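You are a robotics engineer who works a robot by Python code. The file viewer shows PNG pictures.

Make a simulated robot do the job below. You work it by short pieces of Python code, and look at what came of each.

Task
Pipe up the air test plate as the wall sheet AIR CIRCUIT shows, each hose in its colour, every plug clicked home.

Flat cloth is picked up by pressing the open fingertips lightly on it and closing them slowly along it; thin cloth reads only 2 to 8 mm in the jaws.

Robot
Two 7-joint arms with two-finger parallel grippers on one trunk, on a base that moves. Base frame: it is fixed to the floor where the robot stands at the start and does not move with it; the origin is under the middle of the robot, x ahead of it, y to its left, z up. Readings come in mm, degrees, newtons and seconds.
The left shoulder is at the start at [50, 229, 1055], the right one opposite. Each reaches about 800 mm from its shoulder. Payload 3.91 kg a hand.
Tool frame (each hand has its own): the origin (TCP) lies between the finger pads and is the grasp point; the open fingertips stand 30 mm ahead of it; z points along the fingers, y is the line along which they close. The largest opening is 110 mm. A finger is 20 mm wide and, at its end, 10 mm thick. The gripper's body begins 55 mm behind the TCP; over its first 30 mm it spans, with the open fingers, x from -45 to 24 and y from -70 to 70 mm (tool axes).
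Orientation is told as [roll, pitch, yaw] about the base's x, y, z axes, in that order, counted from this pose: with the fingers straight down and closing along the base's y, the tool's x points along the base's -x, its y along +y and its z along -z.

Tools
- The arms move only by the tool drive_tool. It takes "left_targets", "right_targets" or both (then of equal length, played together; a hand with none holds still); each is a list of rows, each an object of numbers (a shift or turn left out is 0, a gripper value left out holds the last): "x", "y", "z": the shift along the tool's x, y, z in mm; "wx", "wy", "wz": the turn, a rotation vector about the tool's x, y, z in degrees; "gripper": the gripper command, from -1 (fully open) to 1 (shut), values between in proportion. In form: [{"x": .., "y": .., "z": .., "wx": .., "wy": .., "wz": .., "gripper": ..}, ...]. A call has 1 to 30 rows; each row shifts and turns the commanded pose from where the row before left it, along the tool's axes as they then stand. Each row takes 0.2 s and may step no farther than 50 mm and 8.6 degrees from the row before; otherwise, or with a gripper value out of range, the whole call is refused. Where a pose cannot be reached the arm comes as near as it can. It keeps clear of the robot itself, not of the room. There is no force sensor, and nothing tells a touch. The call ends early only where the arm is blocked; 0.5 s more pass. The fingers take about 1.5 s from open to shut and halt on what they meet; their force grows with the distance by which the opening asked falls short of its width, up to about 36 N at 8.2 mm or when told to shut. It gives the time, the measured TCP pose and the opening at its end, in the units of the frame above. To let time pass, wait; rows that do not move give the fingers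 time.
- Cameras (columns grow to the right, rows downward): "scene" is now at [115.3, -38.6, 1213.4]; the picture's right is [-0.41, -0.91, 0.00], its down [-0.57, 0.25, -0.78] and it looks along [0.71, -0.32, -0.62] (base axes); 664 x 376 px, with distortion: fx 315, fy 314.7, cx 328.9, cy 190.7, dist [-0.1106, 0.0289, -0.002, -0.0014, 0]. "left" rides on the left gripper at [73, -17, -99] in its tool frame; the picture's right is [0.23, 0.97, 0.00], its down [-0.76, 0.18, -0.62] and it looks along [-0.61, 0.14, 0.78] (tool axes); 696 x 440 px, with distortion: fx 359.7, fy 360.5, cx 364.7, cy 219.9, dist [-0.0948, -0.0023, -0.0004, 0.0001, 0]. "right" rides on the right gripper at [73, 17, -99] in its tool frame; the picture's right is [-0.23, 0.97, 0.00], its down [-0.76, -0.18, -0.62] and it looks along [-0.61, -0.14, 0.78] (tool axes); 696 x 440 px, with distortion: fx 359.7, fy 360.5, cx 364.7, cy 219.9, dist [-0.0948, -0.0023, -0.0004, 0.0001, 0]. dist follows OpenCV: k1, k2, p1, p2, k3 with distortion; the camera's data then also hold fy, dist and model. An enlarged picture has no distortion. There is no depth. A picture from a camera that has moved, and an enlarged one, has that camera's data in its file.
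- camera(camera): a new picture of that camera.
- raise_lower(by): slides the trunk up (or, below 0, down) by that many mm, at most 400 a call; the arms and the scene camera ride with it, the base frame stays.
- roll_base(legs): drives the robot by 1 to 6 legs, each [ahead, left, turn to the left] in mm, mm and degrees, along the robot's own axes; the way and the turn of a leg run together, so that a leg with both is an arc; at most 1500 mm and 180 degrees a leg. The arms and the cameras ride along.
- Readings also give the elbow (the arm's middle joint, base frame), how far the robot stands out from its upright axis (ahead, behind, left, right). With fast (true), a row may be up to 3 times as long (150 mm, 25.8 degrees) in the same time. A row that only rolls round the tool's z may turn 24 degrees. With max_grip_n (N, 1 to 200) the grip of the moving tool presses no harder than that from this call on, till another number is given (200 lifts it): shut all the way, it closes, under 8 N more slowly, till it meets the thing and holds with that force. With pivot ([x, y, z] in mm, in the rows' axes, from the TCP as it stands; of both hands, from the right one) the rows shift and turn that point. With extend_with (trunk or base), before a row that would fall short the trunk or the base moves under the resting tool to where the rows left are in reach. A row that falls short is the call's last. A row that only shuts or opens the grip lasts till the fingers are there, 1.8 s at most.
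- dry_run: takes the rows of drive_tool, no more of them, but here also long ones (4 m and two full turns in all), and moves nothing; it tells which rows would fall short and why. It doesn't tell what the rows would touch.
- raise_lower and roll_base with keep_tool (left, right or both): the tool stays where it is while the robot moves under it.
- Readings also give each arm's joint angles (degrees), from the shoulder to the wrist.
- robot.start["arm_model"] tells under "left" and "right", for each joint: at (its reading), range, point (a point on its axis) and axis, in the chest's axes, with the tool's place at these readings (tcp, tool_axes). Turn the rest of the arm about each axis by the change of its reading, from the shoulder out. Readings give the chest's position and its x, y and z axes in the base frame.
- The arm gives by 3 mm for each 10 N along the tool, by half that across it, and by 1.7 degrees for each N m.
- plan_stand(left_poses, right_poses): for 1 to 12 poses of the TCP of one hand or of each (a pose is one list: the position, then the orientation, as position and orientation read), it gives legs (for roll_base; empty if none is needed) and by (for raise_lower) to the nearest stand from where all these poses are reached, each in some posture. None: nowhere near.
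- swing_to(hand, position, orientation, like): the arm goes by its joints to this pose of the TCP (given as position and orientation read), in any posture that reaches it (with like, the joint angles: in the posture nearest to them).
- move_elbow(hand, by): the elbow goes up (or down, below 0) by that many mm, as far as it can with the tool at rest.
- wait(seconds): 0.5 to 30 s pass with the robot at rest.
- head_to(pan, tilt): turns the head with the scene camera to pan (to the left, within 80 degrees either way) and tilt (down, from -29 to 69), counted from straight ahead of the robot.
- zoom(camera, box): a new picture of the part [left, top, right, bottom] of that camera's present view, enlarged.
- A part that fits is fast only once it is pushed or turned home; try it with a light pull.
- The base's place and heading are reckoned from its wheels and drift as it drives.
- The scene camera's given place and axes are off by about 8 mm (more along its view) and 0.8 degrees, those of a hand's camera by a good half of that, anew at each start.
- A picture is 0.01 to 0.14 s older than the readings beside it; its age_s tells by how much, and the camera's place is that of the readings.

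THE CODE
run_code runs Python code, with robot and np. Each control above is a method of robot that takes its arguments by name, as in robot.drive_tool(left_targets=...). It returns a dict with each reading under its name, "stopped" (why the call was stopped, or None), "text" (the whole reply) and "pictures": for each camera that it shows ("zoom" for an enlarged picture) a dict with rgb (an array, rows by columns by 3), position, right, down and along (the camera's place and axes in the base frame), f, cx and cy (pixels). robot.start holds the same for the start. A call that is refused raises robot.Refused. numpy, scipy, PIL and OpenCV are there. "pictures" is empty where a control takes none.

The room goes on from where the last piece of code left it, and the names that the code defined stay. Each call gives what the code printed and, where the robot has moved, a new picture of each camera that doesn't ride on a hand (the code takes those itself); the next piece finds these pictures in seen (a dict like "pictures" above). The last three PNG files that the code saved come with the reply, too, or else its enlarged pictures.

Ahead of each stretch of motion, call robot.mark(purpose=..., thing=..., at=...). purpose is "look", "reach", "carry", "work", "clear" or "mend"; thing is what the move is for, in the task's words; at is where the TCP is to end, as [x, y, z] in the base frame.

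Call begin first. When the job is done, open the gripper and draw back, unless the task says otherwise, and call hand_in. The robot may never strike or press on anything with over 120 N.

Request:
begin()

```text
The code runs in /workdir/runs/start0.
t: 0.0
left_position: [413.5, 47.9, 1085.5]
left_orientation: [0.0, 0.0, 0.1]
left_finger_gap: 110.0
left_joint angles: [112.8, 19.9, -78.8, 89.2, -67.7, 108.2, -104.8]
left_elbow: [322.1, 315.2, 1176.8]
right_position: [319.1, -267.5, 1050.4]
right_orientation: [0.2, 0.0, 0.0]
right_finger_gap: 110.2
right_joint angles: [-9.1, 126.8, 33.7, 122.5, -48.3, 86.6, -134.6]
right_elbow: [100.2, -469.7, 1244.2]
trunk travel left (down, up): [-275.0, 228.0]
robot x, y, heading: [-0.9, -1.0, -0.0]
stands out: [459.0, 295.0, 380.0, 545.0]
chest position: [0.7, -0.5, 1055.8]
chest axes: [[1.0, 0.0, 0.0], [0.0, 1.0, 0.0], [0.0, 0.0, 1.0]]
head pan, tilt: [-24.2, 38.4]
at 0 s; pictures: scene
```

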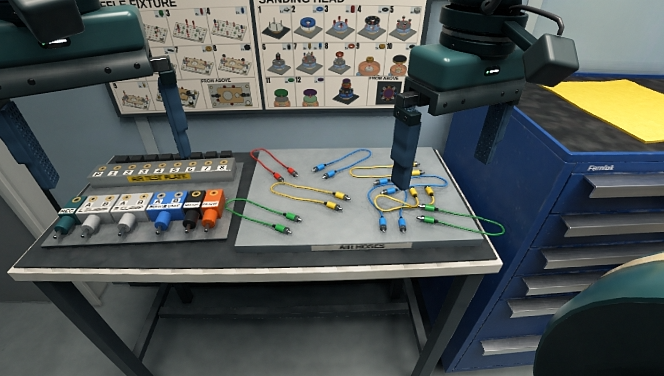

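```python
import cv2, json
from PIL import Image
print(robot.start.keys())
print(robot.start['arm_model'])
def save(p,name,scale=1):
    im=Image.fromarray(np.asarray(p['rgb']).astype(np.uint8))
    if scale!=1: im=im.resize((int(im.width*scale),int(im.height*scale)),Image.LANCZOS)
    im.save(name)
r=robot.camera(camera='left'); pl=r['pictures']['left']; save(pl,'l.png')
print({k:v for k,v in pl.items() if k!='rgb'})
r=robot.camera(camera='right'); pr=r['pictures']['right']; save(pr,'r.png')
r=robot.zoom(camera='scene',box=[30,130,270,270]); z=r['pictures']['zoom']; save(z,'z.png')
print({k:v for k,v in z.items() if k!='rgb'}, z['rgb'].shape)
```

```text
dict_keys(['stopped', 'text', 't', 'left_position', 'left_orientation', 'left_finger_gap', 'left_joint angles', 'left_elbow', 'right_position', 'right_orientation', 'right_finger_gap', 'right_joint angles', 'right_elbow', 'trunk travel left (down, up)', 'robot x, y, heading', 'stands out', 'chest position', 'chest axes', 'head pan, tilt', 'pictures', 'arm_model'])
{'left': {'at': [112.78, 19.92, -78.79, 89.24, -67.75, 108.23, -104.83], 'range': [[-66.0, 170.0], [-23.0, 147.0], [-147.0, 147.0], [2.0, 144.0], [-164.0, 164.0], [-115.0, 115.0], [-172.0, 172.0]], 'point': [[50.0, 164.6, 0.0], [50.0, 229.0, 0.0], [130.6, 260.7, 33.9], [323.4, 316.2, 119.0], [364.1, 235.1, 156.3], [414.0, 48.0, 220.2], [414.0, 47.9, 165.2]], 'axis': [[0.0, -1.0, 0.0], [-0.3871, 0.0, 0.922], [-0.8668, -0.3407, -0.364], [0.4408, -0.1828, -0.8788], [-0.2444, 0.9176, -0.3135], [0.9663, 0.2574, 0.0002], [-0.0004, 0.0005, 1.0]], 'slides': [False, False, False, False, False, False, False], 'tcp': [414.0, 47.9, 30.2], 'tool_axes': [[-1.0, -0.0016, -0.0004], [-0.0016, 1.0, -0.0005], [0.0004, -0.0005, -1.0]]}, 'right': {'at': [-9.11, 126.77, 33.69, 122.48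, -48.32, 86.6, -134.65], 'range': [[-66.0, 170.0], [-23.0, 147.0], [-147.0, 147.0], [2.0, 144.0], [-164.0, 164.0], [-115.0, 115.0], [-172.0, 172.0]], 'point': [[50.0, -164.6, 0.0], [50.0, -229.0, 0.0], [58.8, -303.5, 55.0], [97.2, -470.7, 189.4], [175.8, -412.4, 197.0], [318.9, -267.5, 185.1], [318.9, -267.5, 130.1]], 'axis': [[0.0, -1.0, 0.0], [-0.9874, 0.0, 0.1584], [0.0948, -0.801, 0.5911], [-0.4421, 0.4981, 0.7459], [0.7015, 0.7103, -0.0585], [-0.7115, 0.7027, 0.0005], [0.0003, 0.001, -1.0]], 'slides': [False, False, False, False, False, False, False], 'tcp': [318.9, -267.4, -4.9], 'tool_axes': [[-1.0, 0.0, -0.0003], [0.0, 1.0, 0.001], [0.0003, 0.001, -1.0]]}}
{'position': array([ 341.2,   31.1, 1183.6]), 'right': array([-0.2291,  0.9734, -0.001 ]), 'down': array([0.7616, 0.1799, 0.6226]), 'along': array([ 0.6062,  0.142 , -0.7825]), 'f': 359.7, 'cx': 364.7, 'cy': 219.9, 'fy': 360.5, 'dist': array([-0.0948, -0.0023, -0.0004,  0.0001,  0.    ]), 'model': 'radial', 'age_s': 0.132}
{'position': array([ 115.3,  -38.6, 1213.4]), 'right': array([-0.4092, -0.9124,  0.    ]), 'down': array([-0.5673,  0.2544, -0.7832]), 'along': array([ 0.7146, -0.3205, -0.6218]), 'f': 774.1, 'cx': 806.3, 'cy': 161.0, 'age_s': 0.13} (377, 664, 3)
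at 0 s; pictures: l.png, r.png, z.png
```

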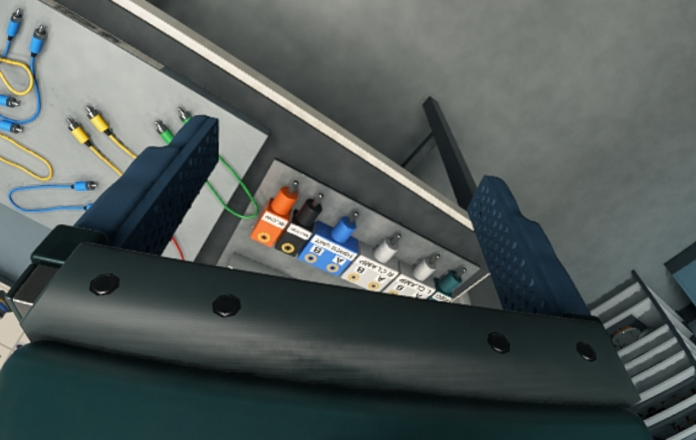

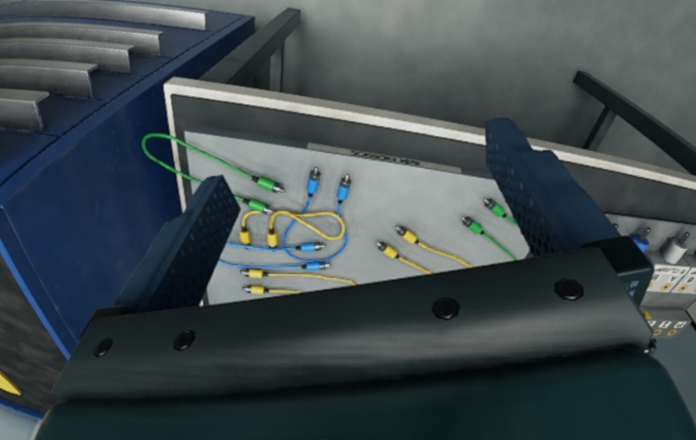

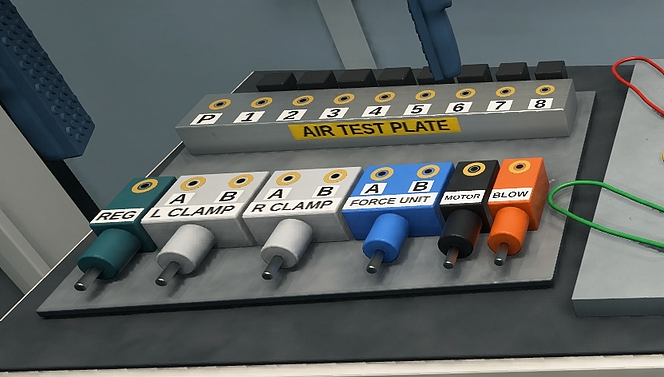

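```python
robot.mark(purpose='look',thing='wall sheet AIR CIRCUIT',at=robot.start['right_position'])
r=robot.head_to(pan=-20,tilt=0)
print(r['text'])
```

```text
t: 1.4
left_position: [413.6, 47.9, 1085.5]
left_orientation: [0.0, 0.0, 0.1]
left_finger_gap: 110.0
left_joint angles: [112.8, 19.9, -78.8, 89.2, -67.7, 108.2, -104.8]
left_elbow: [322.1, 315.2, 1176.8]
right_position: [319.1, -267.5, 1050.4]
right_orientation: [0.2, 0.0, 0.0]
right_finger_gap: 110.2
right_joint angles: [-9.1, 126.8, 33.7, 122.5, -48.3, 86.6, -134.6]
right_elbow: [100.2, -469.7, 1244.2]
trunk travel left (down, up): [-275.0, 228.0]
robot x, y, heading: [-0.9, -1.0, -0.0]
stands out: [459.0, 295.0, 380.0, 545.0]
chest position: [0.7, -0.5, 1055.8]
chest axes: [[1.0, 0.0, 0.0], [0.0, 1.0, 0.0], [0.0, 0.0, 1.0]]
head pan, tilt: [-20.0, -0.1]
at 1 s; pictures: scene
```

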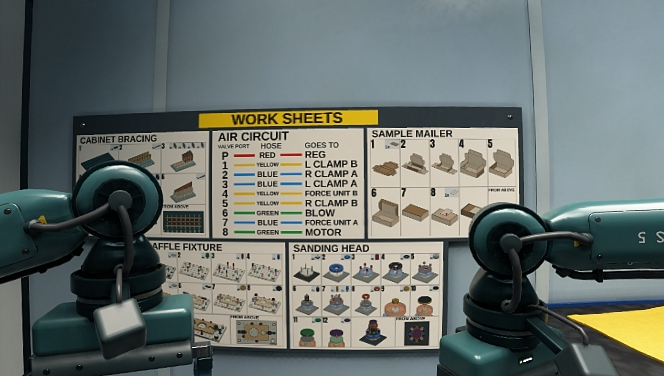

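```python
r=robot.zoom(camera='scene',box=[190,120,390,245]); z=r['pictures']['zoom']; save(z,'z.png',1.5)
```

```text
at 1 s; pictures: z.png
```

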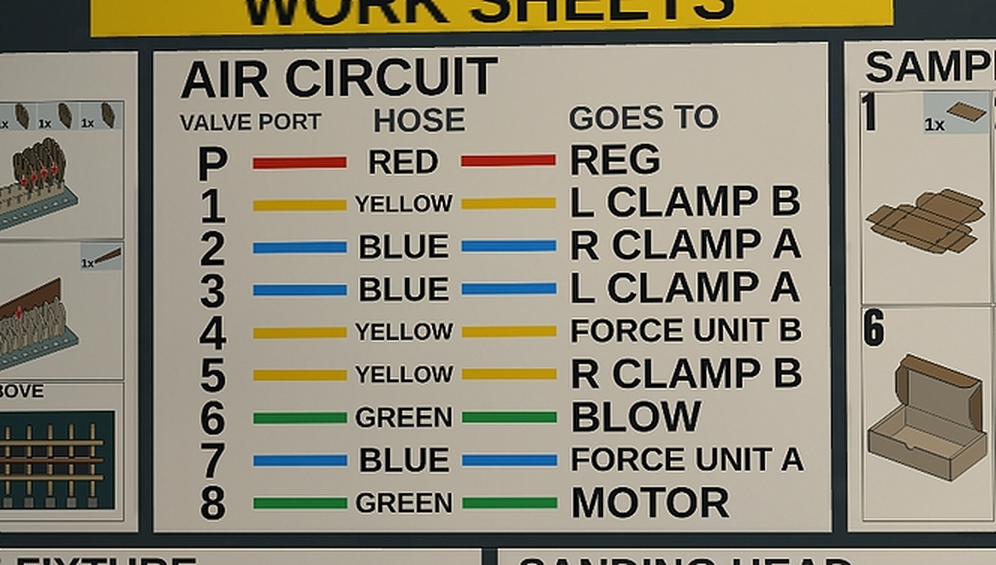

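```python
robot.mark(purpose='look',thing='hoses and air test plate',at=robot.start['right_position'])
r=robot.head_to(pan=-24,tilt=42)
r=robot.camera(camera='scene'); S0=r['pictures']['scene']
print({k:v for k,v in S0.items() if k!='rgb'})
r=robot.zoom(camera='scene',box=[215,115,375,225]); Z1=r['pictures']['zoom']; save(Z1,'z1.png',1.5)
r=robot.zoom(camera='scene',box=[345,120,525,235]); Z2=r['pictures']['zoom']; save(Z2,'z2.png',1.5)
```

```text
{'position': array([ 112.7,  -37.3, 1207.5]), 'right': array([-0.4076, -0.9132,  0.    ]), 'down': array([-0.6121,  0.2732, -0.7421]), 'along': array([ 0.6777, -0.3025, -0.6703]), 'f': 315.0, 'cx': 328.9, 'cy': 190.7, 'fy': 314.7, 'dist': array([-0.1106,  0.0289, -0.002 , -0.0014,  0.    ]), 'model': 'radial', 'age_s': 0.126}
at 3 s; pictures: scene, z1.png, z2.png
```

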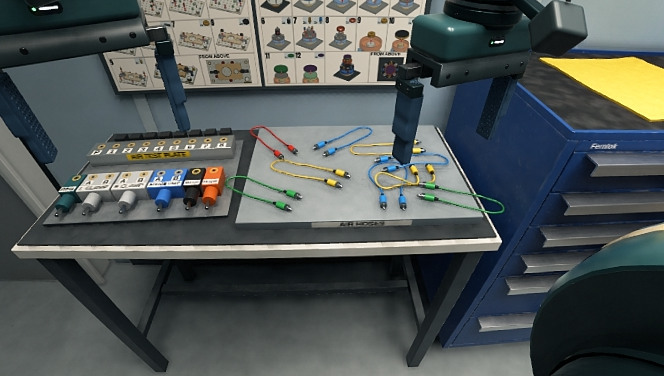

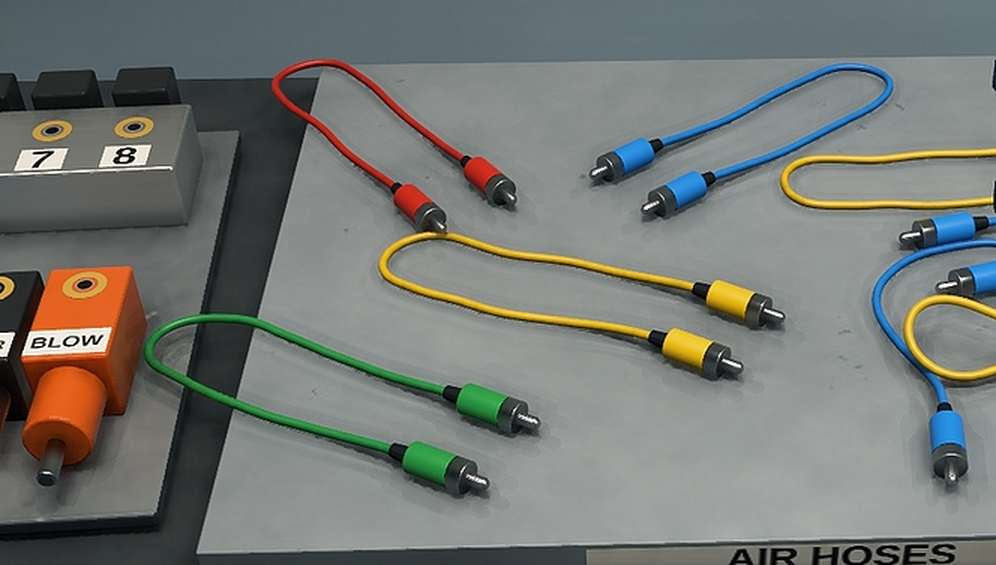

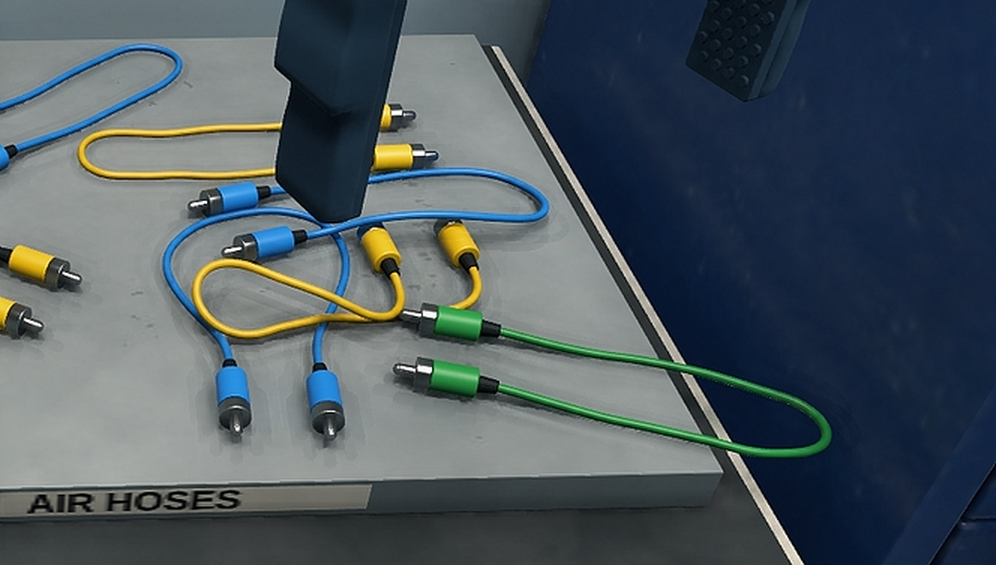

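```python
from scipy.spatial.transform import Rotation as Rot
def ray(p,u,v):
    f=p['f']; fy=p.get('fy',f)
    if 'dist' in p and p['dist'] is not None:
        K=np.array([[f,0,p['cx']],[0,fy,p['cy']],[0,0,1.]])
        x,y=cv2.undistortPointsIter(np.array([[[u,v]]],float),K,np.array(p['dist'],float),None,None,(3,50,1e-9))[0,0]
    else:
        x,y=(u-p['cx'])/f,(v-p['cy'])/fy
    d=np.array(p['right'])*x+np.array(p['down'])*y+np.array(p['along'])
    return np.array(p['position'],float),d/np.linalg.norm(d)
def proj(p,X):
    X=np.atleast_2d(np.array(X,float))-np.array(p['position'])
    c=np.stack([X@p['right'],X@p['down'],X@p['along']],1)
    x,y=c[:,0]/c[:,2],c[:,1]/c[:,2]
    if 'dist' in p and p['dist'] is not None:
        k1,k2,p1,p2,k3=p['dist']; r2=x*x+y*y; s=1+k1*r2+k2*r2**2+k3*r2**3
        x,y=x*s+2*p1*x*y+p2*(r2+2*x*x), y*s+p1*(r2+2*y*y)+2*p2*x*y
    return np.stack([p['f']*x+p['cx'],p.get('fy',p['f'])*y+p['cy']],1)
def onz(p,u,v,z):
    o,d=ray(p,u,v); return o+d*(z-o[2])/d[2]
def tri(obs):
    A=np.zeros((3,3));b=np.zeros(3);rs=[]
    for p,u,v in obs:
        o,d=ray(p,u,v);M=np.eye(3)-np.outer(d,d);A+=M;b+=M@o;rs.append((o,M))
    X=np.linalg.solve(A,b); return X,[round(float(np.linalg.norm(M@(X-o))),1) for o,M in rs]
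np.set_printoptions(precision=1,suppress=True,linewidth=150)
r=robot.zoom(camera='left',box=[230,150,490,315]); ZL=r['pictures']['zoom']; save(ZL,'zl.png',1.5)
r=robot.zoom(camera='right',box=[230,150,530,320]); ZR=r['pictures']['zoom']; save(ZR,'zr.png',1.5)
r=robot.zoom(camera='scene',box=[40,115,250,235]); Z3=r['pictures']['zoom']; save(Z3,'z3.png',1.5)
print(ZL['rgb'].shape,ZR['rgb'].shape,Z3['rgb'].shape)
```

```text
(441, 696, 3) (441, 696, 3) (377, 664, 3)
at 3 s; pictures: zl.png, zr.png, z3.png
```

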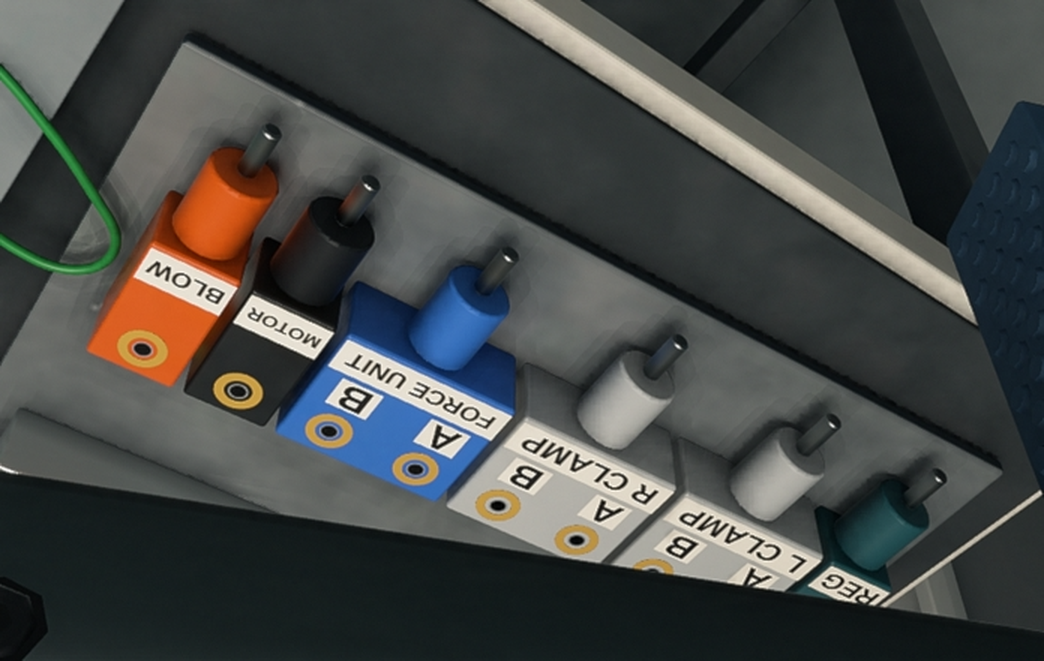

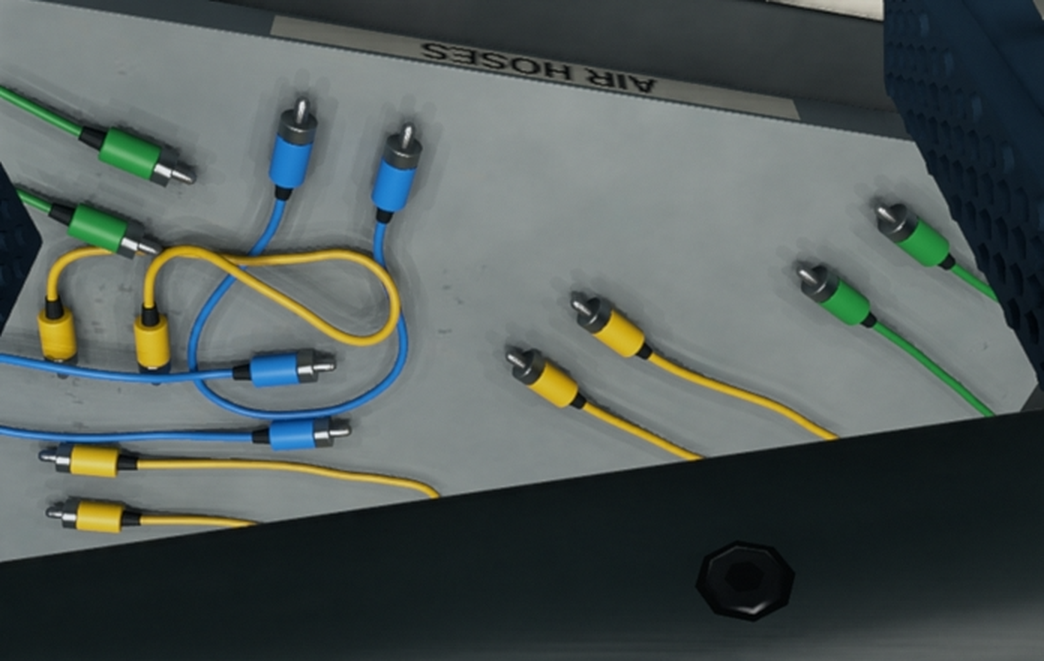

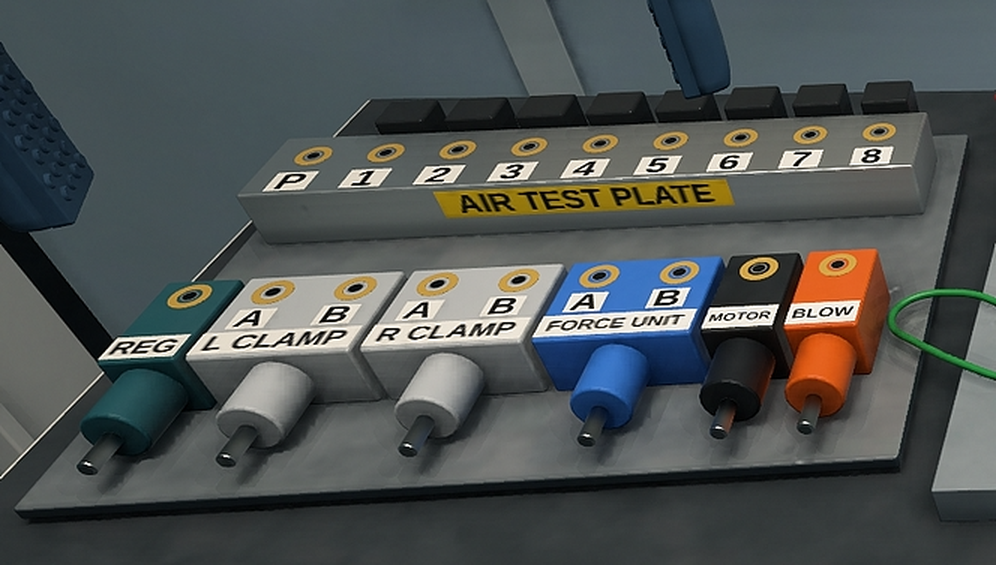

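```python
def o(p,u,v,s=1.5): return (p,(u+.5)/s-.5,(v+.5)/s-.5)
pairs={'BLOW':((837,264),(142,349)),'MOTOR':((759,267),(238,391)),'FB':((680,271),(329,431)),'FA':((599,275),(416,469)),'RB':((517,279),(498,506)),'RA':((436,283),(577,540)),
'platecornerR':((899,459),(190,39)),'plateL':((15,512),(1000,466))}
for k,(a,b) in pairs.items():
    print(k,*tri([o(Z3,*a),o(ZL,*b)]))
print('g1 tip',*tri([o(Z1,489,486),o(ZR,878,205)]))
print('g2 tip',*tri([o(Z1,539,425),o(ZR,799,266)]))
print('y1 tip',*tri([o(Z1,743,369),o(ZR,573,295)]))
print('y2 tip',*tri([o(Z1,785,319),o(ZR,507,349)]))
print('y1 boot',*tri([o(Z1,650,336),o(ZR,652,358)]))
print('b1 tip',*tri([o(Z2,236,436),o(ZR,409,125)]))
print('b2 tip',*tri([o(Z2,330,440),o(ZR,303,98)]))
print('g tip',*tri([o(Z2,393,369),o(ZR,194,179)]))
print('g boot',*tri([o(Z2,499,387),o(ZR,80,131)]))
```

```text
BLOW [715.9 -29.8 780.8] [6.3, 6.3]
MOTOR [731.2   7.4 779.3] [6.1, 6.1]
FB [747.2  45.  777. ] [6.2, 6.2]
FA [762.1  83.2 775.8] [6.5, 6.5]
RB [778.2 121.7 774. ] [7.1, 7.1]
RA [795.1 160.6 771.1] [7.2, 7.2]
platecornerR [608.5 -30.8 735.2] [4.2, 4.2]
plateL [763.2 361.1 716. ] [8.1, 8.1]
g1 tip [ 557.6 -153.2  746. ] [1.1, 1.1]
g2 tip [ 585.1 -185.4  743.2] [0.4, 0.4]
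y1 tip [ 580.9 -280.6  742.8] [0.9, 0.9]
y2 tip [ 607.9 -315.3  739.4] [0.8, 0.8]
y1 boot [ 624.  -253.   740.7] [1.5, 1.5]
b1 tip [ 483.2 -327.9  741. ] [0.5, 0.5]
b2 tip [ 462.3 -363.6  742.5] [1.3, 1.3]
g tip [ 489.8 -418.2  740.4] [2.0, 2.0]
g boot [ 455.2 -449.9  746.8] [2.2, 2.2]
at 3 s; pictures: none, as the robot has not moved
```

```python
import time
valve_px={'P':(313,156),'1':(386,153),'2':(458,149),'3':(530,146),'4':(600,143),'5':(671,140),'6':(741,137),'7':(810,134),'8':(879,131)}
dev_px={'REG':(189,296),'LA':(272,291),'LB':(355,287),'RA':(436,283),'RB':(517,279),'FA':(599,275),'FB':(680,271),'MOTOR':(759,267),'BLOW':(837,264)}
D={k:onz(*o(Z3,*v),780) for k,v in dev_px.items()}
dv=D['REG']-D['BLOW']; yaw=np.arctan2(-dv[0],dv[1]); print('yaw',np.degrees(yaw))
U=np.array([np.cos(yaw),np.sin(yaw),0]);V=np.array([-np.sin(yaw),np.cos(yaw),0]);Zv=np.array([0,0,1.])
def T(X): return np.array([X@U,X@V,X[2]])
for k in D: print(k,D[k],T(D[k]))
for z in (770,780):
  for k,v in valve_px.items(): print(z,k,T(onz(*o(Z3,*v),z)))
print('table',[T(onz(S0,u,v,722)) for u,v in [(12,246),(501,239),(437,127),(85,133)]])
print('board',[T(onz(S0,u,v,735)) for u,v in [(236,222),(486,220),(434,125),(256,127)]])
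print('legs',[T(onz(S0,u,v,0)) for u,v in [(163,370),(413,366),(188,282)]])
print('plate',[T(onz(*o(Z3,u,v),728)) for u,v in [(15,512),(899,459),(968,135)]])
pl_px={'red1':(Z1,(445,231),(393,184)),'red2':(Z1,(514,207),(463,157)),'b1a':(Z1,(590,177),(662,143)),'b1b':(Z1,(642,212),(714,176)),
'y1a':(Z1,(785,319),(694,288)),'y1b':(Z1,(743,369),(650,336)),'g1a':(Z1,(539,425),(445,391)),'g1b':(Z1,(489,486),(390,450)),
'b2a':(Z2,(188,208),(271,190)),'b2b':(Z2,(223,252),(307,235)),'b3a':(Z2,(236,436),(229,359)),'b3b':(Z2,(330,440),(319,363)),
'g2a':(Z2,(403,315),(500,331)),'g2b':(Z2,(393,369),(499,387)),'y2b':(Z2,(438,156),(375,157)),'y3a':(Z2,(364,226),(393,273)),'y3b':(Z2,(441,222),(473,267))}
for k,(p,a,b) in pl_px.items():
    A=T(onz(*o(p,*a),742));B=T(onz(*o(p,*b),742));d=A-B
    print(k,A,B,round(np.linalg.norm(d),1),round(np.degrees(np.arctan2(d[1],d[0]))))
yl=[(694,288),(600,268),(520,254),(440,235),(400,242),(383,265),(400,285),(500,311),(580,325),(650,336)]
P=np.array([onz(*o(Z1,*a),738) for a in yl]);print('hose len',np.linalg.norm(np.diff(P,axis=0),axis=1).sum())
yl=[(445,391),(350,360),(290,335),(230,318),(180,322),(150,350),(170,375),(250,408),(320,432),(390,450)]
P=np.array([onz(*o(Z1,*a),738) for a in yl]);print('hose len',np.linalg.norm(np.diff(P,axis=0),axis=1).sum())
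yl=[(463,157),(410,120),(370,85),(330,63),(295,66),(276,85),(300,115),(350,155),(393,184)]
P=np.array([onz(*o(Z1,*a),738) for a in yl]);print('hose len',np.linalg.norm(np.diff(P,axis=0),axis=1).sum())
r=robot.zoom(camera='scene',box=[265,170,325,215]); Z4=r['pictures']['zoom']; save(Z4,'z1.png',1.5)
r=robot.zoom(camera='right',box=[230,170,320,230]); Z5=r['pictures']['zoom']; save(Z5,'z2.png',1.5)
print(Z4['f'],Z5['f'])
```

```text
yaw -19.40775024921394
REG [816.4 275.  780. ] [678.6 530.7 780. ]
LA [804.  237.7 780. ] [679.4 491.3 780. ]
LB [790.6 199.9 780. ] [679.3 451.3 780. ]
RA [777.6 162.8 780. ] [679.3 411.9 780. ]
RB [764.4 125.4 780. ] [679.3 372.3 780. ]
FA [750.9  87.3 780. ] [679.3 331.9 780. ]
FB [737.6  49.4 780. ] [679.3 291.7 780. ]
MOTOR [724.6  12.2 780. ] [679.4 252.2 780. ]
BLOW [710.8 -24.8 780. ] [678.6 212.8 780. ]
770 P [819.6 541.4 770. ]
770 1 [819.4 500.5 770. ]
770 2 [820.3 460.2 770. ]
770 3 [820.2 419.3 770. ]
770 4 [820.1 379.3 770. ]
770 5 [820.  338.5 770. ]
770 6 [819.9 298.  770. ]
770 7 [819.9 257.9 770. ]
770 8 [819.9 217.5 770. ]
780 P [803.6 529.1 780. ]
780 1 [803.4 489.1 780. ]
780 2 [804.3 449.8 780. ]
780 3 [804.1 409.8 780. ]
780 4 [804.1 370.7 780. ]
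780 5 [804.  330.8 780. ]
780 6 [803.9 291.2 780. ]
780 7 [803.9 252.  780. ]
780 8 [803.9 212.6 780. ]
table [array([534.2, 628.3, 722. ]), array([ 479.7, -377.7,  722. ]), array([ 914.8, -391.4,  722. ]), array([981.7, 694.3, 722. ])]
board [array([560.5, 155.9, 735. ]), array([ 522.1, -359.3,  735. ]), array([ 905.3, -375.6,  735. ]), array([933.6, 149.3, 735. ])]
legs [array([525.1, 574.8,   0. ]), array([ 476.5, -334.2,    0. ]), array([898.5, 564.5,   0. ])]
plate [array([586.1, 588.9, 728. ]), array([587.2, 178.3, 728. ]), array([877.7, 179.5, 728. ])]
red1 [756.9  62.9 742. ] [799.5  90.4 742. ] 50.6 -147
red2 [774.4  29.  742. ] [821.2  55.2 742. ] 53.7 -151
b1a [797.6 -10.  742. ] [825.9 -49.2 742. ] 48.3 126
b1b [764.9 -34.6 742. ] [793.3 -73.5 742. ] 48.2 126
y1a [676.1 -94.5 742. ] [702.3 -54.9 742. ] 47.5 -123
y1b [643.1 -71.4 742. ] [669.1 -31.9 742. ] 47.3 -123
g1a [614.2  19.5 742. ] [639.2  60.  742. ] 47.6 -122
g1b [579.5  40.5 742. ] [604.  82. 742.] 48.2 -121
b2a [ 731.6 -158.2  742. ] [ 743.8 -205.4  742. ] 48.7 105
b2b [ 693.4 -169.   742. ] [ 703.8 -214.9  742. ] 47.1 103
b3a [ 564.3 -148.1  742. ] [ 614.1 -155.4  742. ] 50.3 172
b3b [ 558.5 -188.9  742. ] [ 608.  -196.6  742. ] 50.1 171
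g2a [ 638.2 -245.6  742. ] [ 623.1 -288.3  742. ] 45.3 70
g2b [ 601.2 -229.8  742. ] [ 585.4 -274.6  742. ] 47.5 71
y2b [ 767.5 -304.1  742. ] [ 769.4 -269.3  742. ] 34.8 -93
y3a [ 708.9 -246.2  742. ] [ 670.  -250.1  742. ] 39.1 6
y3b [ 709. -287.  742.] [ 671.4 -291.4  742. ] 37.8 7
hose len 315.0520915482242
hose len 297.7246197425461
hose len 294.1860138519487
2624.3 2606.2
at 3 s; pictures: z1.png, z2.png
```

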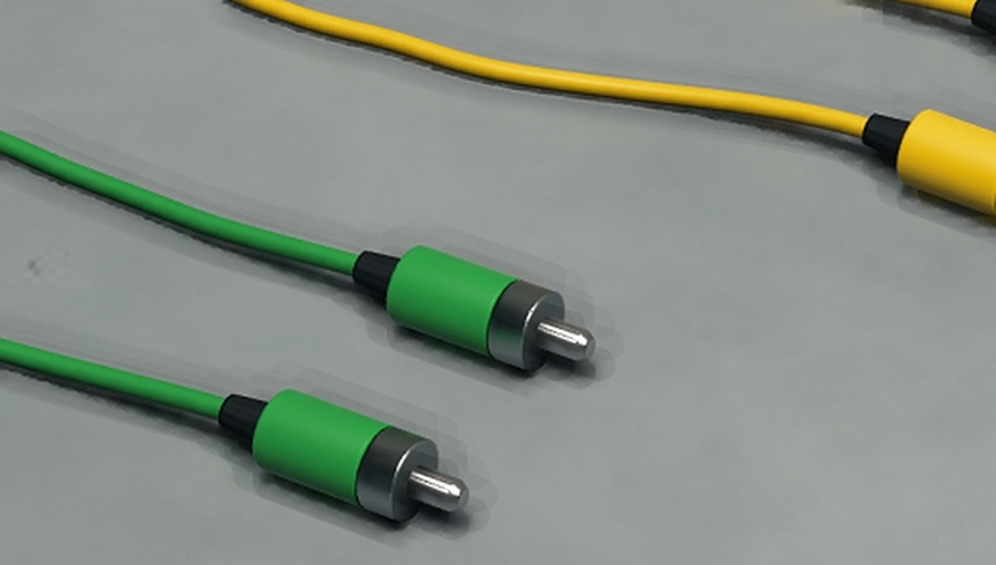

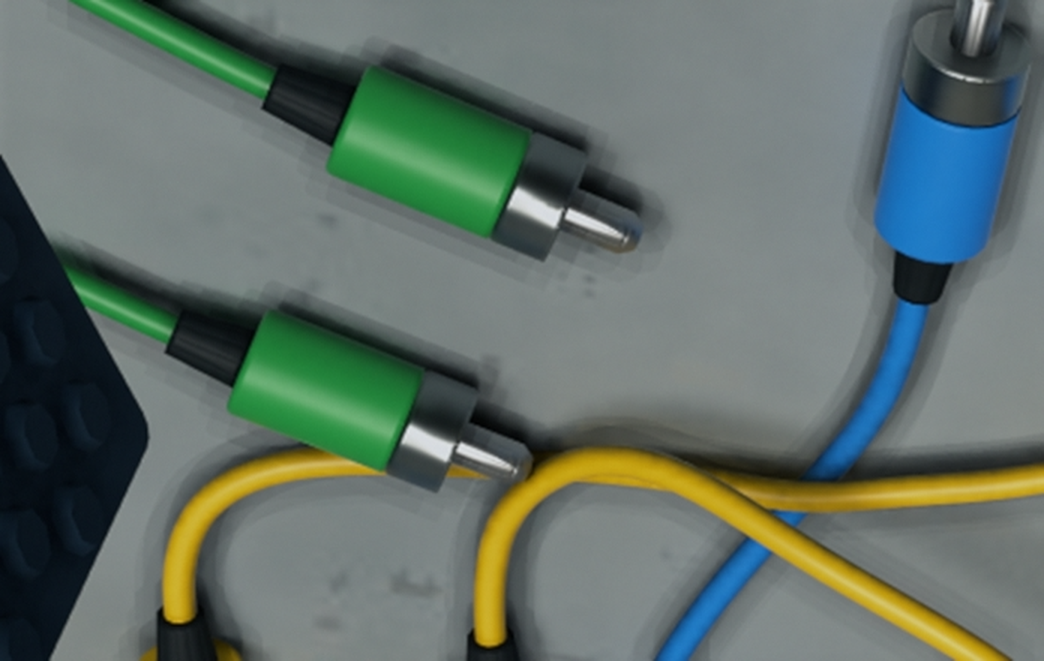

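```python
r=robot.zoom(camera='scene',box=[400,20,664,376]); Z6=r['pictures']['zoom']; save(Z6,'z1.png',1.5)
r=robot.zoom(camera='scene',box=[370,0,600,180]); Z7=r['pictures']['zoom']; save(Z7,'z2.png',1.5)
r=robot.zoom(camera='right',box=[0,0,348,440]); Z8=r['pictures']['zoom']; save(Z8,'z3.png',1.5)
AM=robot.start['arm_model']
def fk(h,q,full=False):
    m=AM[h]; R=np.eye(3); t=np.zeros(3); pts=[];axs=[]
    for i in range(7):
        p=np.array(m['point'][i]);a=np.array(m['axis'][i]);a=a/np.linalg.norm(a)
        pts.append(R@p+t);axs.append(R@a)
        Ri=Rot.from_rotvec(a*np.radians(q[i]-m['at'][i])).as_matrix()
        t=R@(p-Ri@p)+t; R=R@Ri
    P=R@np.array(m['tcp'])+t; Q=R@np.array(m['tool_axes']).T
    return (P,Q,np.array(pts),np.array(axs)) if full else (P,Q)
for h in ('left','right'):
    print(h,fk(h,np.zeros(7),True))
```

```text
left (array([  50.,  229., -800.]), array([[-1., -0.,  0.],
       [-0.,  1., -0.],
       [-0., -0., -1.]]), array([[  50. ,  164.6,    0. ],
       [  50. ,  229. ,    0. ],
       [  50. ,  229. ,  -93. ],
       [  70. ,  228.9, -310. ],
       [  50.1,  228.9, -406.1],
       [  50.1,  228.9, -610. ],
       [  50. ,  228.9, -665. ]]), array([[ 0., -1.,  0.],
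       [ 1.,  0., -0.],
       [ 0., -0.,  1.],
       [ 0., -1.,  0.],
       [ 0.,  0.,  1.],
       [ 0., -1., -0.],
       [-0.,  0.,  1.]]))
right (array([  49.9, -229. , -800.1]), array([[-1.,  0., -0.],
       [ 0.,  1., -0.],
       [ 0., -0., -1.]]), array([[  50. , -164.6,    0. ],
       [  50. , -229. ,    0. ],
       [  50. , -229. ,  -93. ],
       [  69.9, -229. , -310. ],
       [  49.9, -229. , -406.1],
       [  49.9, -229. , -610.1],
       [  49.9, -229. , -665.1]]), array([[ 0., -1.,  0.],
       [-1.,  0.,  0.],
       [-0., -0., -1.],
       [ 0., -1.,  0.],
       [-0., -0., -1.],
       [ 0., -1.,  0.],
       [-0., -0., -1.]]))
at 3 s; pictures: z1.png, z2.png, z3.png
```

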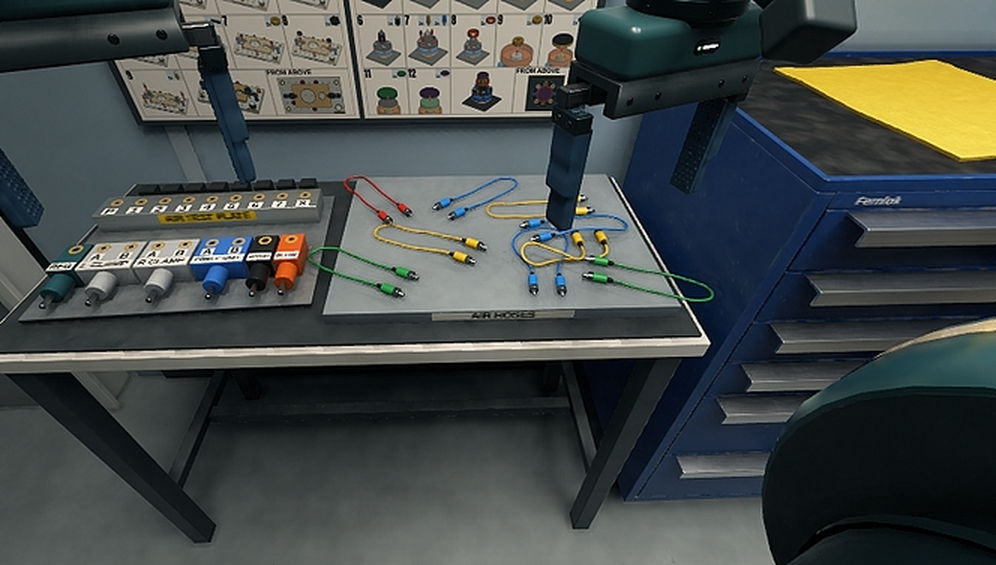

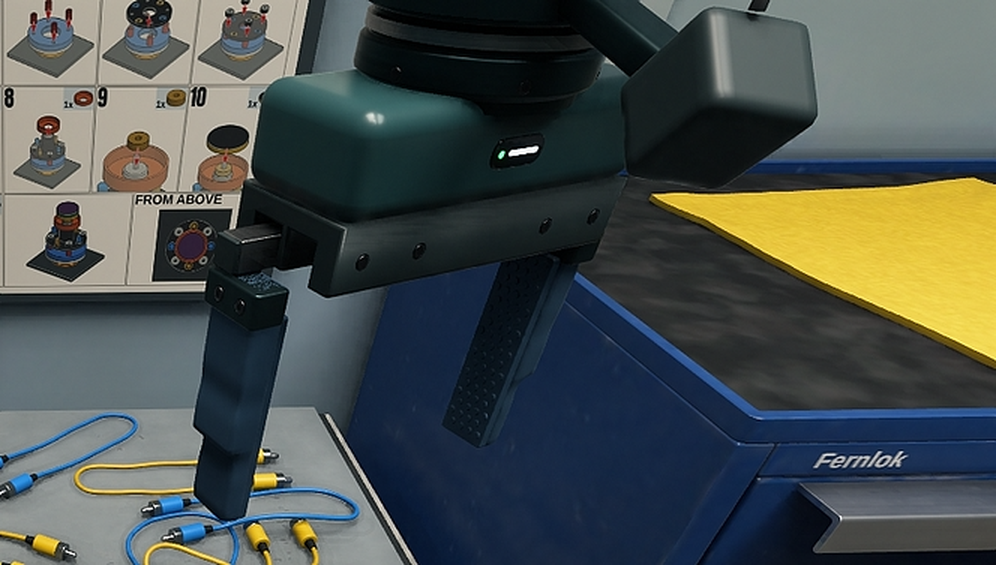

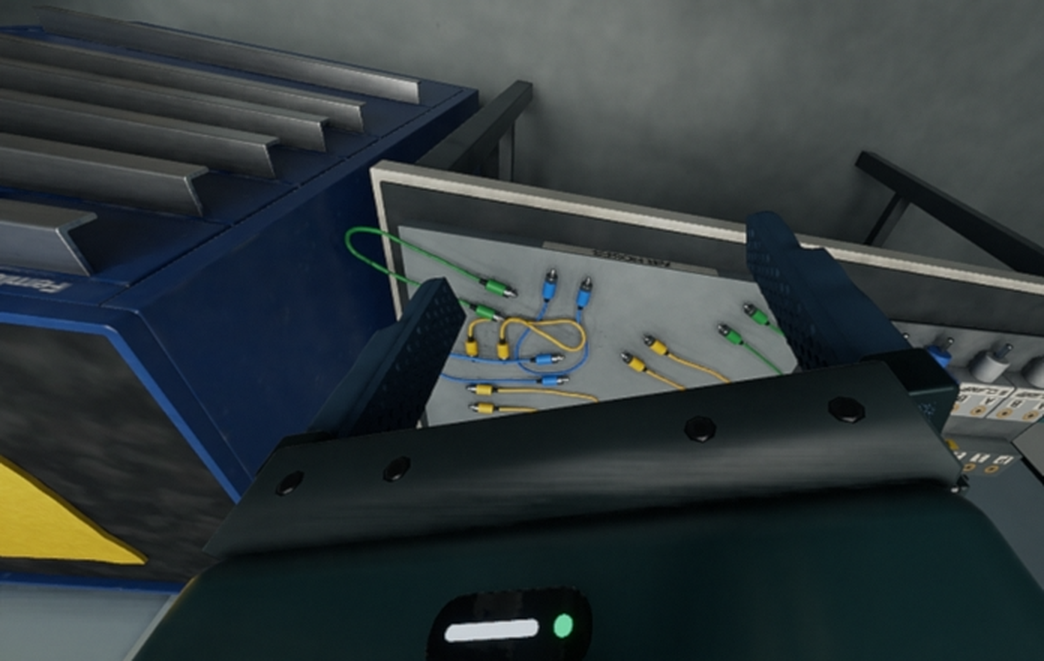

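```python
def tt(name,*obs):
    X,e=tri(list(obs)); print(name,T(X),e); return X
tt('cab top corner',o(Z6,819,178),o(Z8,112,326))
tt('cab bottom',o(Z6,625,500),o(Z8,479,90))
tt('table FR',o(Z6,710,343),o(Z8,371,167))
tt('leg R',o(Z6,580,528),o(Z8,526,83))
tt('leg L',o(Z6,205,541),o(Z8,864,153))
tt('board FR',o(Z6,680,308),o(Z8,398,226))
tt('green loop',o(Z6,713,295),o(Z8,349,237))
print('cab back-left top', T(onz(*o(Z7,402,265),960)))
# camera housing corners in tool frame (right hand), by scale
def Rt(ori): return Rot.from_euler('xyz',ori,degrees=True).as_matrix()@np.diag([-1,1,-1.])
st=r
print(r.keys())
Pr=np.array(robot.start['right_position']);Qr=Rt(robot.start['right_orientation'])
for nm,pt in [('tip+y',(10,55,30)),('tip+y2',(-10,55,30)),('tip+y3',(10,65,30)),('tip-y',(10,-55,30)),('tip-y2',(-10,-55,30)),('cam',(73,17,-99)),('body',(24,70,-55)),('body2',(24,-70,-55))]:
    print(nm,(proj(Z7,Pr+Qr@np.array(pt))[0]+.5)*1.5,(proj(Z8,Pr+Qr@np.array(pt))[0]+.5)*1.5)
```

```text
cab top corner [ 466.3 -381.9  986.9] [4.9, 4.9]
cab bottom [ 490.2 -420.5  119.1] [0.7, 0.7]
table FR [ 467.8 -374.   728.5] [3.0, 3.0]
leg R [ 487.6 -342.3  -36.5] [0.1, 0.1]
leg L [ 568.6  641.9 -126.6] [5.0, 5.0]
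board FR [ 526.2 -356.6  736.3] [3.2, 3.2]
green loop [ 539.  -407.4  746.5] [2.1, 2.1]
cab back-left top [ 715.3 -319.7  960. ]
dict_keys(['stopped', 'text', '0.75 times; it has an f, cx and cy of its own', 'pictures'])
tip+y [243.3 512.1] [762.6 213.8]
tip+y2 [211.4 482. ] [762.4 265.9]
tip+y3 [219.1 519.1] [794.2 207.2]
tip-y [480.6 443.3] [455.5 278.6]
tip-y2 [442.8 418.7] [478.4 320.6]
cam [661.1 150.6] [ 1831.9 -1245.8]
body [282.1 299.9] [1054.8  341.6]
body2 [644.3 225.3] [214.  468.8]
at 3 s; pictures: none, as the robot has not moved
```

```python
lib = r'''
import numpy as np, cv2
from scipy.spatial.transform import Rotation as Rot
def Rx(a): c,s=np.cos(a),np.sin(a); return np.array([[1,0,0],[0,c,-s],[0,s,c]])
def Ry(a): c,s=np.cos(a),np.sin(a); return np.array([[c,0,s],[0,1,0],[-s,0,c]])
def Rz(a): c,s=np.cos(a),np.sin(a); return np.array([[c,-s,0],[s,c,0],[0,0,1]])
F0=np.diag([-1.,1,-1])
LO=np.array([-66,-23,-147,2,-164,-115,-172.]);HI=np.array([170,147,147,144,164,115,172.])
def sgn(h): return 1. if h=='left' else -1.
def fk2(h,q):
    s=sgn(h);q=np.radians(q);S=np.array([50,229*s,0.])
    R3=Ry(-q[0])@Rx(s*q[1])@Rz(s*q[2]);E=S+R3@np.array([20,0,-310.])
    R4=R3@Ry(-q[3]);W=E+R4@np.array([-20,0,-300.])
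    R7=R4@Rz(s*q[4])@Ry(-q[5])@Rz(s*q[6])
    return W+R7@np.array([0,0,-190.]),R7@F0,E,W
_q4=np.linspace(0,150,601);_d=np.array([np.linalg.norm(np.array([20,0,-310.])+Ry(-np.radians(a))@np.array([-20,0,-300.])) for a in _q4]);_i=_d.argmax()
def wrap(a): return (a+180)%360-180
def ik_all(h,P,Q,psis=np.arange(-180,180,6.)):
    s=sgn(h);S=np.array([50,229*s,0.]);W=P-190*Q[:,2];d=W-S;L=np.linalg.norm(d)
    if L>_d[_i] or L<_d[-1]: return []
    q4=np.interp(-L,-_d[_i:],_q4[_i:]);w=np.array([20,0,-310.])+Ry(-np.radians(q4))@np.array([-20,0,-300.])
    a=w/np.linalg.norm(w);b=np.array([20,0,-310.]);b=b-a*(a@b);b/=np.linalg.norm(b);B=np.stack([a,b,np.cross(a,b)],1)
    n=d/L;e0=np.array([0,0,-1.]);e0=e0-n*(n@e0);e0/=np.linalg.norm(e0);e1=np.cross(n,e0)*s;out=[]
    for ps in psis:
        e=e0*np.cos(np.radians(ps))+e1*np.sin(np.radians(ps));R3=np.stack([n,e,np.cross(n,e)],1)@B.T
        for br in (0,1):
            t2=np.arcsin(np.clip(-R3[1,2],-1,1)); t1=np.arctan2(R3[0,2],R3[2,2]); t3=np.arctan2(R3[1,0],R3[1,1])
            if br: t2=np.pi-t2;t1+=np.pi;t3+=np.pi
            qa=wrap(np.degrees([-t1,s*t2,s*t3]))
            if (qa<LO[:3]).any() or (qa>HI[:3]).any(): continue
            M=(R3@Ry(-np.radians(q4))).T@Q@F0
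            for b2 in (1,-1):
                t6=b2*np.arccos(np.clip(M[2,2],-1,1));t5=np.arctan2(b2*M[1,2],b2*M[0,2]);t7=np.arctan2(b2*M[2,1],-b2*M[2,0])
                q=np.r_[qa,q4,wrap(np.degrees([s*t5,-t6,s*t7]))]
                m=min((q-LO).min(),(HI-q).min())
                if m>=0: out.append((m,ps,q,S+R3@np.array([20,0,-310.])))
    return out
'''
open('lib.py','w').write(lib); exec(lib)
for h in ('left','right'):
    q=np.array(AM[h]['at']); P,Q,E,W=fk2(h,q); print(P,E,W,AM[h]['tcp']); print(np.round(Q,2).tolist())
    sol=ik_all(h,P,Q); b=min(sol,key=lambda s:np.abs(s[2]-q).sum()); print(len(sol),b)
```

```text
[414.1  47.8  30.3] [323.4 316.2 119. ] [414.   47.9 220.3] [414.0, 47.9, 30.2]
[[-1.0, -0.0, 0.0], [-0.0, 1.0, -0.0], [-0.0, -0.0, -1.0]]
29 (np.float64(5.5272640251582175), np.float64(90.0), array([ 111.4,   19.6,  -77. ,   89.2,  -68.9,  109.5, -104.3]), array([326.2, 314.9, 113.3]))
[ 318.9 -267.4   -4.9] [  97.2 -470.7  189.4] [ 318.8 -267.6  185.1] [318.9, -267.4, -4.9]
[[-1.0, -0.0, 0.0], [-0.0, 1.0, 0.0], [-0.0, 0.0, -1.0]]
34 (np.float64(21.285598834208372), np.float64(114.0), array([ -10.3,  125.7,   35.4,  122.5,  -49. ,   87.6, -133.8]), array([ 100.2, -473.9,  184.4]))
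at 3 s; pictures: none, as the robot has not moved
```

```python
def toolQ(a,n,phi=45,flip=False):
    a=np.array(a,float);a/=np.linalg.norm(a);n=np.array(n,float);n=n-a*(a@n);n/=np.linalg.norm(n);ph=np.radians(phi)
    z=np.cos(ph)*a+np.sin(ph)*n;x=np.sin(ph)*a-np.cos(ph)*n
    if flip:x=-x
    return np.stack([x,np.cross(z,x),z],1)
def hd(d): return np.array([np.cos(np.radians(d)),np.sin(np.radians(d)),0])
DN=np.array([0,0,-1.])
plugs={'red':((790,45),-149),'y1':((657,-50),-123),'b1':((780,-55),126),'b2':((699,-193),103),'y2':((790,-280),-93),'y3':((685,-250),6),'g1':((592,62),-121),'b3':((590,-152),172),'g2':((593,-253),71)}
def reach(h,G,Q,st,ez=800):
    u0,v0,h0,zs=st;R=Rz(-np.radians(h0));P=G-Q@np.array([-5.7,0,25.7])
    sol=ik_all(h,R@(P-np.array([u0,v0,zs])),R@Q,np.arange(-30,181,10.))
    sol=[s for s in sol if s[3][2]+zs>ez and s[3][1]*sgn(h)>150]
    if not sol: return None
    return max(sol,key=lambda s:s[0])
def fm(s): return ' --' if s is None else '%3d'%s[0]
print('   '*7,list(plugs))
for u0 in (250,320):
 for v0 in (150,250,330):
  for zs in (1000,1100,1200):
    st=(u0,v0,-3,zs)
    a=[fm(reach('right',np.array([*p,742.]),toolQ(hd(d),DN),st)) for p,d in plugs.values()]
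    b=[fm(reach('right',np.array([804,v,797.]),toolQ(DN,hd(70)),st)) for v in (529,410,213)]
    c=[fm(reach('right',np.array([679,v,797.]),toolQ(DN,hd(50)),st)) for v in (529,410,213)]
    d=[fm(reach('left',np.array([679,v,797.]),toolQ(DN,hd(-40)),st)) for v in (529,410,213)]
    e=[fm(reach('left',np.array([804,v,797.]),toolQ(DN,hd(-80)),st)) for v in (529,410,213)]
    print(st,''.join(a),'| Rvalve',''.join(b),'| Rdev',''.join(c),'| Ldev',''.join(d),'| Lvalve',''.join(e))
```

```text
['red', 'y1', 'b1', 'b2', 'y2', 'y3', 'g1', 'b3', 'g2']
(250, 150, -3, 1000)  -- 15 18 31 21 20 16 16 42 | Rvalve  -- -- 42 | Rdev  -- -- 24 | Ldev  28 12  6 | Lvalve  34 47 56
(250, 150, -3, 1100)  -- 15 -- 37 26 30 15 21 51 | Rvalve  -- -- 39 | Rdev  -- -- 31 | Ldev  34 19 14 | Lvalve  40 53 58
(250, 150, -3, 1200)  -- 17 -- 31 32 46 13 26 61 | Rvalve  -- -- 34 | Rdev  -- -- 44 | Ldev  47 33 28 | Lvalve  -- 51 57
(250, 250, -3, 1000)  -- 11 -- 20 26 36 15 11 44 | Rvalve  -- 26 56 | Rdev  -- 29 16 | Ldev  14  5 15 | Lvalve  45 52 54
(250, 250, -3, 1100)  -- 17 -- 20 34 45 18 17 48 | Rvalve  -- 23 54 | Rdev  -- 29 23 | Ldev  21 13 22 | Lvalve  53 61 51
(250, 250, -3, 1200)  -- 20 -- --  8 61 20 21 45 | Rvalve  -- 16 48 | Rdev  -- 28 36 | Ldev  34 27 35 | Lvalve  48 62 44
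(250, 330, -3, 1000)  -- 11 -- -- 34 52 13  5 26 | Rvalve  18 39 56 | Rdev  21 26 14 | Ldev   7  6 26 | Lvalve  53 55 41
(250, 330, -3, 1100)  -- 18 -- -- 32 61 17 16 30 | Rvalve  16 37 61 | Rdev  22 33 21 | Ldev  15 14 33 | Lvalve  58 57 38
(250, 330, -3, 1200)  -- 23 -- -- -- 63 20 18 -- | Rvalve  -- 31 57 | Rdev  20 42 34 | Ldev  29 28 38 | Lvalve  59 59 32
(320, 150, -3, 1000)  -- 14 31 35 16 10 17 18 32 | Rvalve  -- 12 43 | Rdev  -- -- 12 | Ldev  18  0 -- | Lvalve  40 48 37
(320, 150, -3, 1100)  -- 18 34 43 22 21 17 24 42 | Rvalve  -- -- 46 | Rdev  -- -- 19 | Ldev  25  9  3 | Lvalve  45 55 44
(320, 150, -3, 1200)  -- 20 28 45 31 37 17 29 53 | Rvalve  -- -- 42 | Rdev  -- -- 33 | Ldev  38 23 18 | Lvalve  49 65 56
(320, 250, -3, 1000)   6 13 21 25 22 26 18 12 42 | Rvalve  -- 31 37 | Rdev  -- 27  2 | Ldev   2 --  4 | Lvalve  49 40 41
(320, 250, -3, 1100)   8 16 25 31 29 36 17 19 46 | Rvalve  -- 30 44 | Rdev  -- 29 10 | Ldev  11  2 12 | Lvalve  57 46 47
(320, 250, -3, 1200)  -- 19 -- 28 39 51 18 28 46 | Rvalve  -- 26 57 | Rdev  -- 29 25 | Ldev  25 17 26 | Lvalve  62 59 53
(320, 330, -3, 1000)   6 12 12 12 30 42 17 12 34 | Rvalve  24 45 37 | Rdev  19 14  0 | Ldev  -- -- 16 | Lvalve  42 37 47
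(320, 330, -3, 1100)  11 16 -- 12 37 50 15 17 35 | Rvalve  23 44 44 | Rdev  21 21  8 | Ldev   3  2 23 | Lvalve  49 44 45
(320, 330, -3, 1200)  -- 20 -- -- 41 52 20 25 19 | Rvalve  19 39 56 | Rdev  22 35 23 | Ldev  19 18 36 | Lvalve  62 56 40
at 3 s; pictures: none, as the robot has not moved
```

```python
robot.mark(purpose='look',thing='floor between the table legs',at=robot.start['right_position'])
r=robot.head_to(pan=0,tilt=68)
r=robot.camera(camera='scene'); S1=r['pictures']['scene']
print({k:v for k,v in S1.items() if k!='rgb'})
save(S1,'z1.png',1.5)
```

```text
{'position': array([  90.3,   -0.1, 1172.6]), 'right': array([-0., -1.,  0.]), 'down': array([-0.9,  0. , -0.4]), 'along': array([ 0.4, -0. , -0.9]), 'f': 315.0, 'cx': 328.9, 'cy': 190.7, 'fy': 314.7, 'dist': array([-0.1,  0. , -0. , -0. ,  0. ]), 'model': 'radial', 'age_s': 0.122}
at 4 s; pictures: scene, z1.png
```

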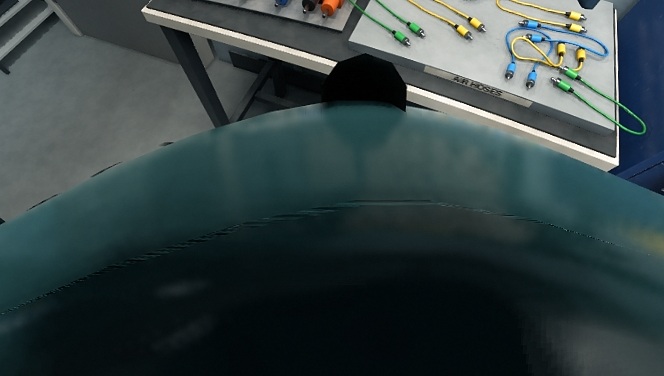

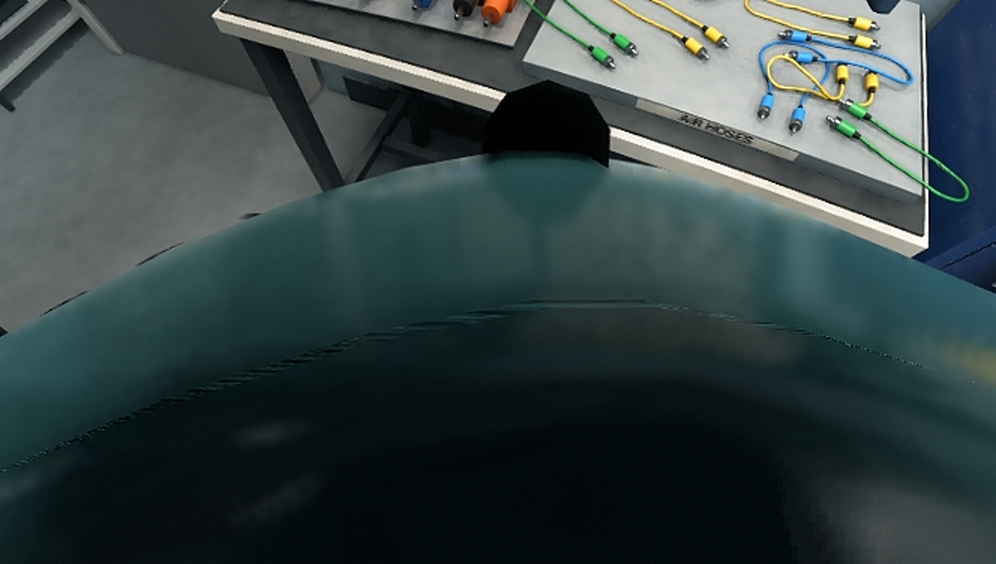

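```python
r=robot.head_to(pan=0,tilt=50)
r=robot.camera(camera='scene'); S2=r['pictures']['scene']
print({k:v for k,v in S2.items() if k!='rgb'})
for z in (0,200,400): print(z,onz(S2,329,375,z))
```

```text
{'position': array([ 113.2,   -0.1, 1195.5]), 'right': array([-0., -1.,  0.]), 'down': array([-0.8,  0. , -0.6]), 'along': array([ 0.6, -0. , -0.8]), 'f': 315.0, 'cx': 328.9, 'cy': 190.7, 'fy': 314.7, 'dist': array([-0.1,  0. , -0. , -0. ,  0. ]), 'model': 'radial', 'age_s': 0.127}
0 [295.8  -1.2   0. ]
200 [265.2  -1.  200. ]
400 [234.7  -0.8 400. ]
at 5 s; pictures: scene
```

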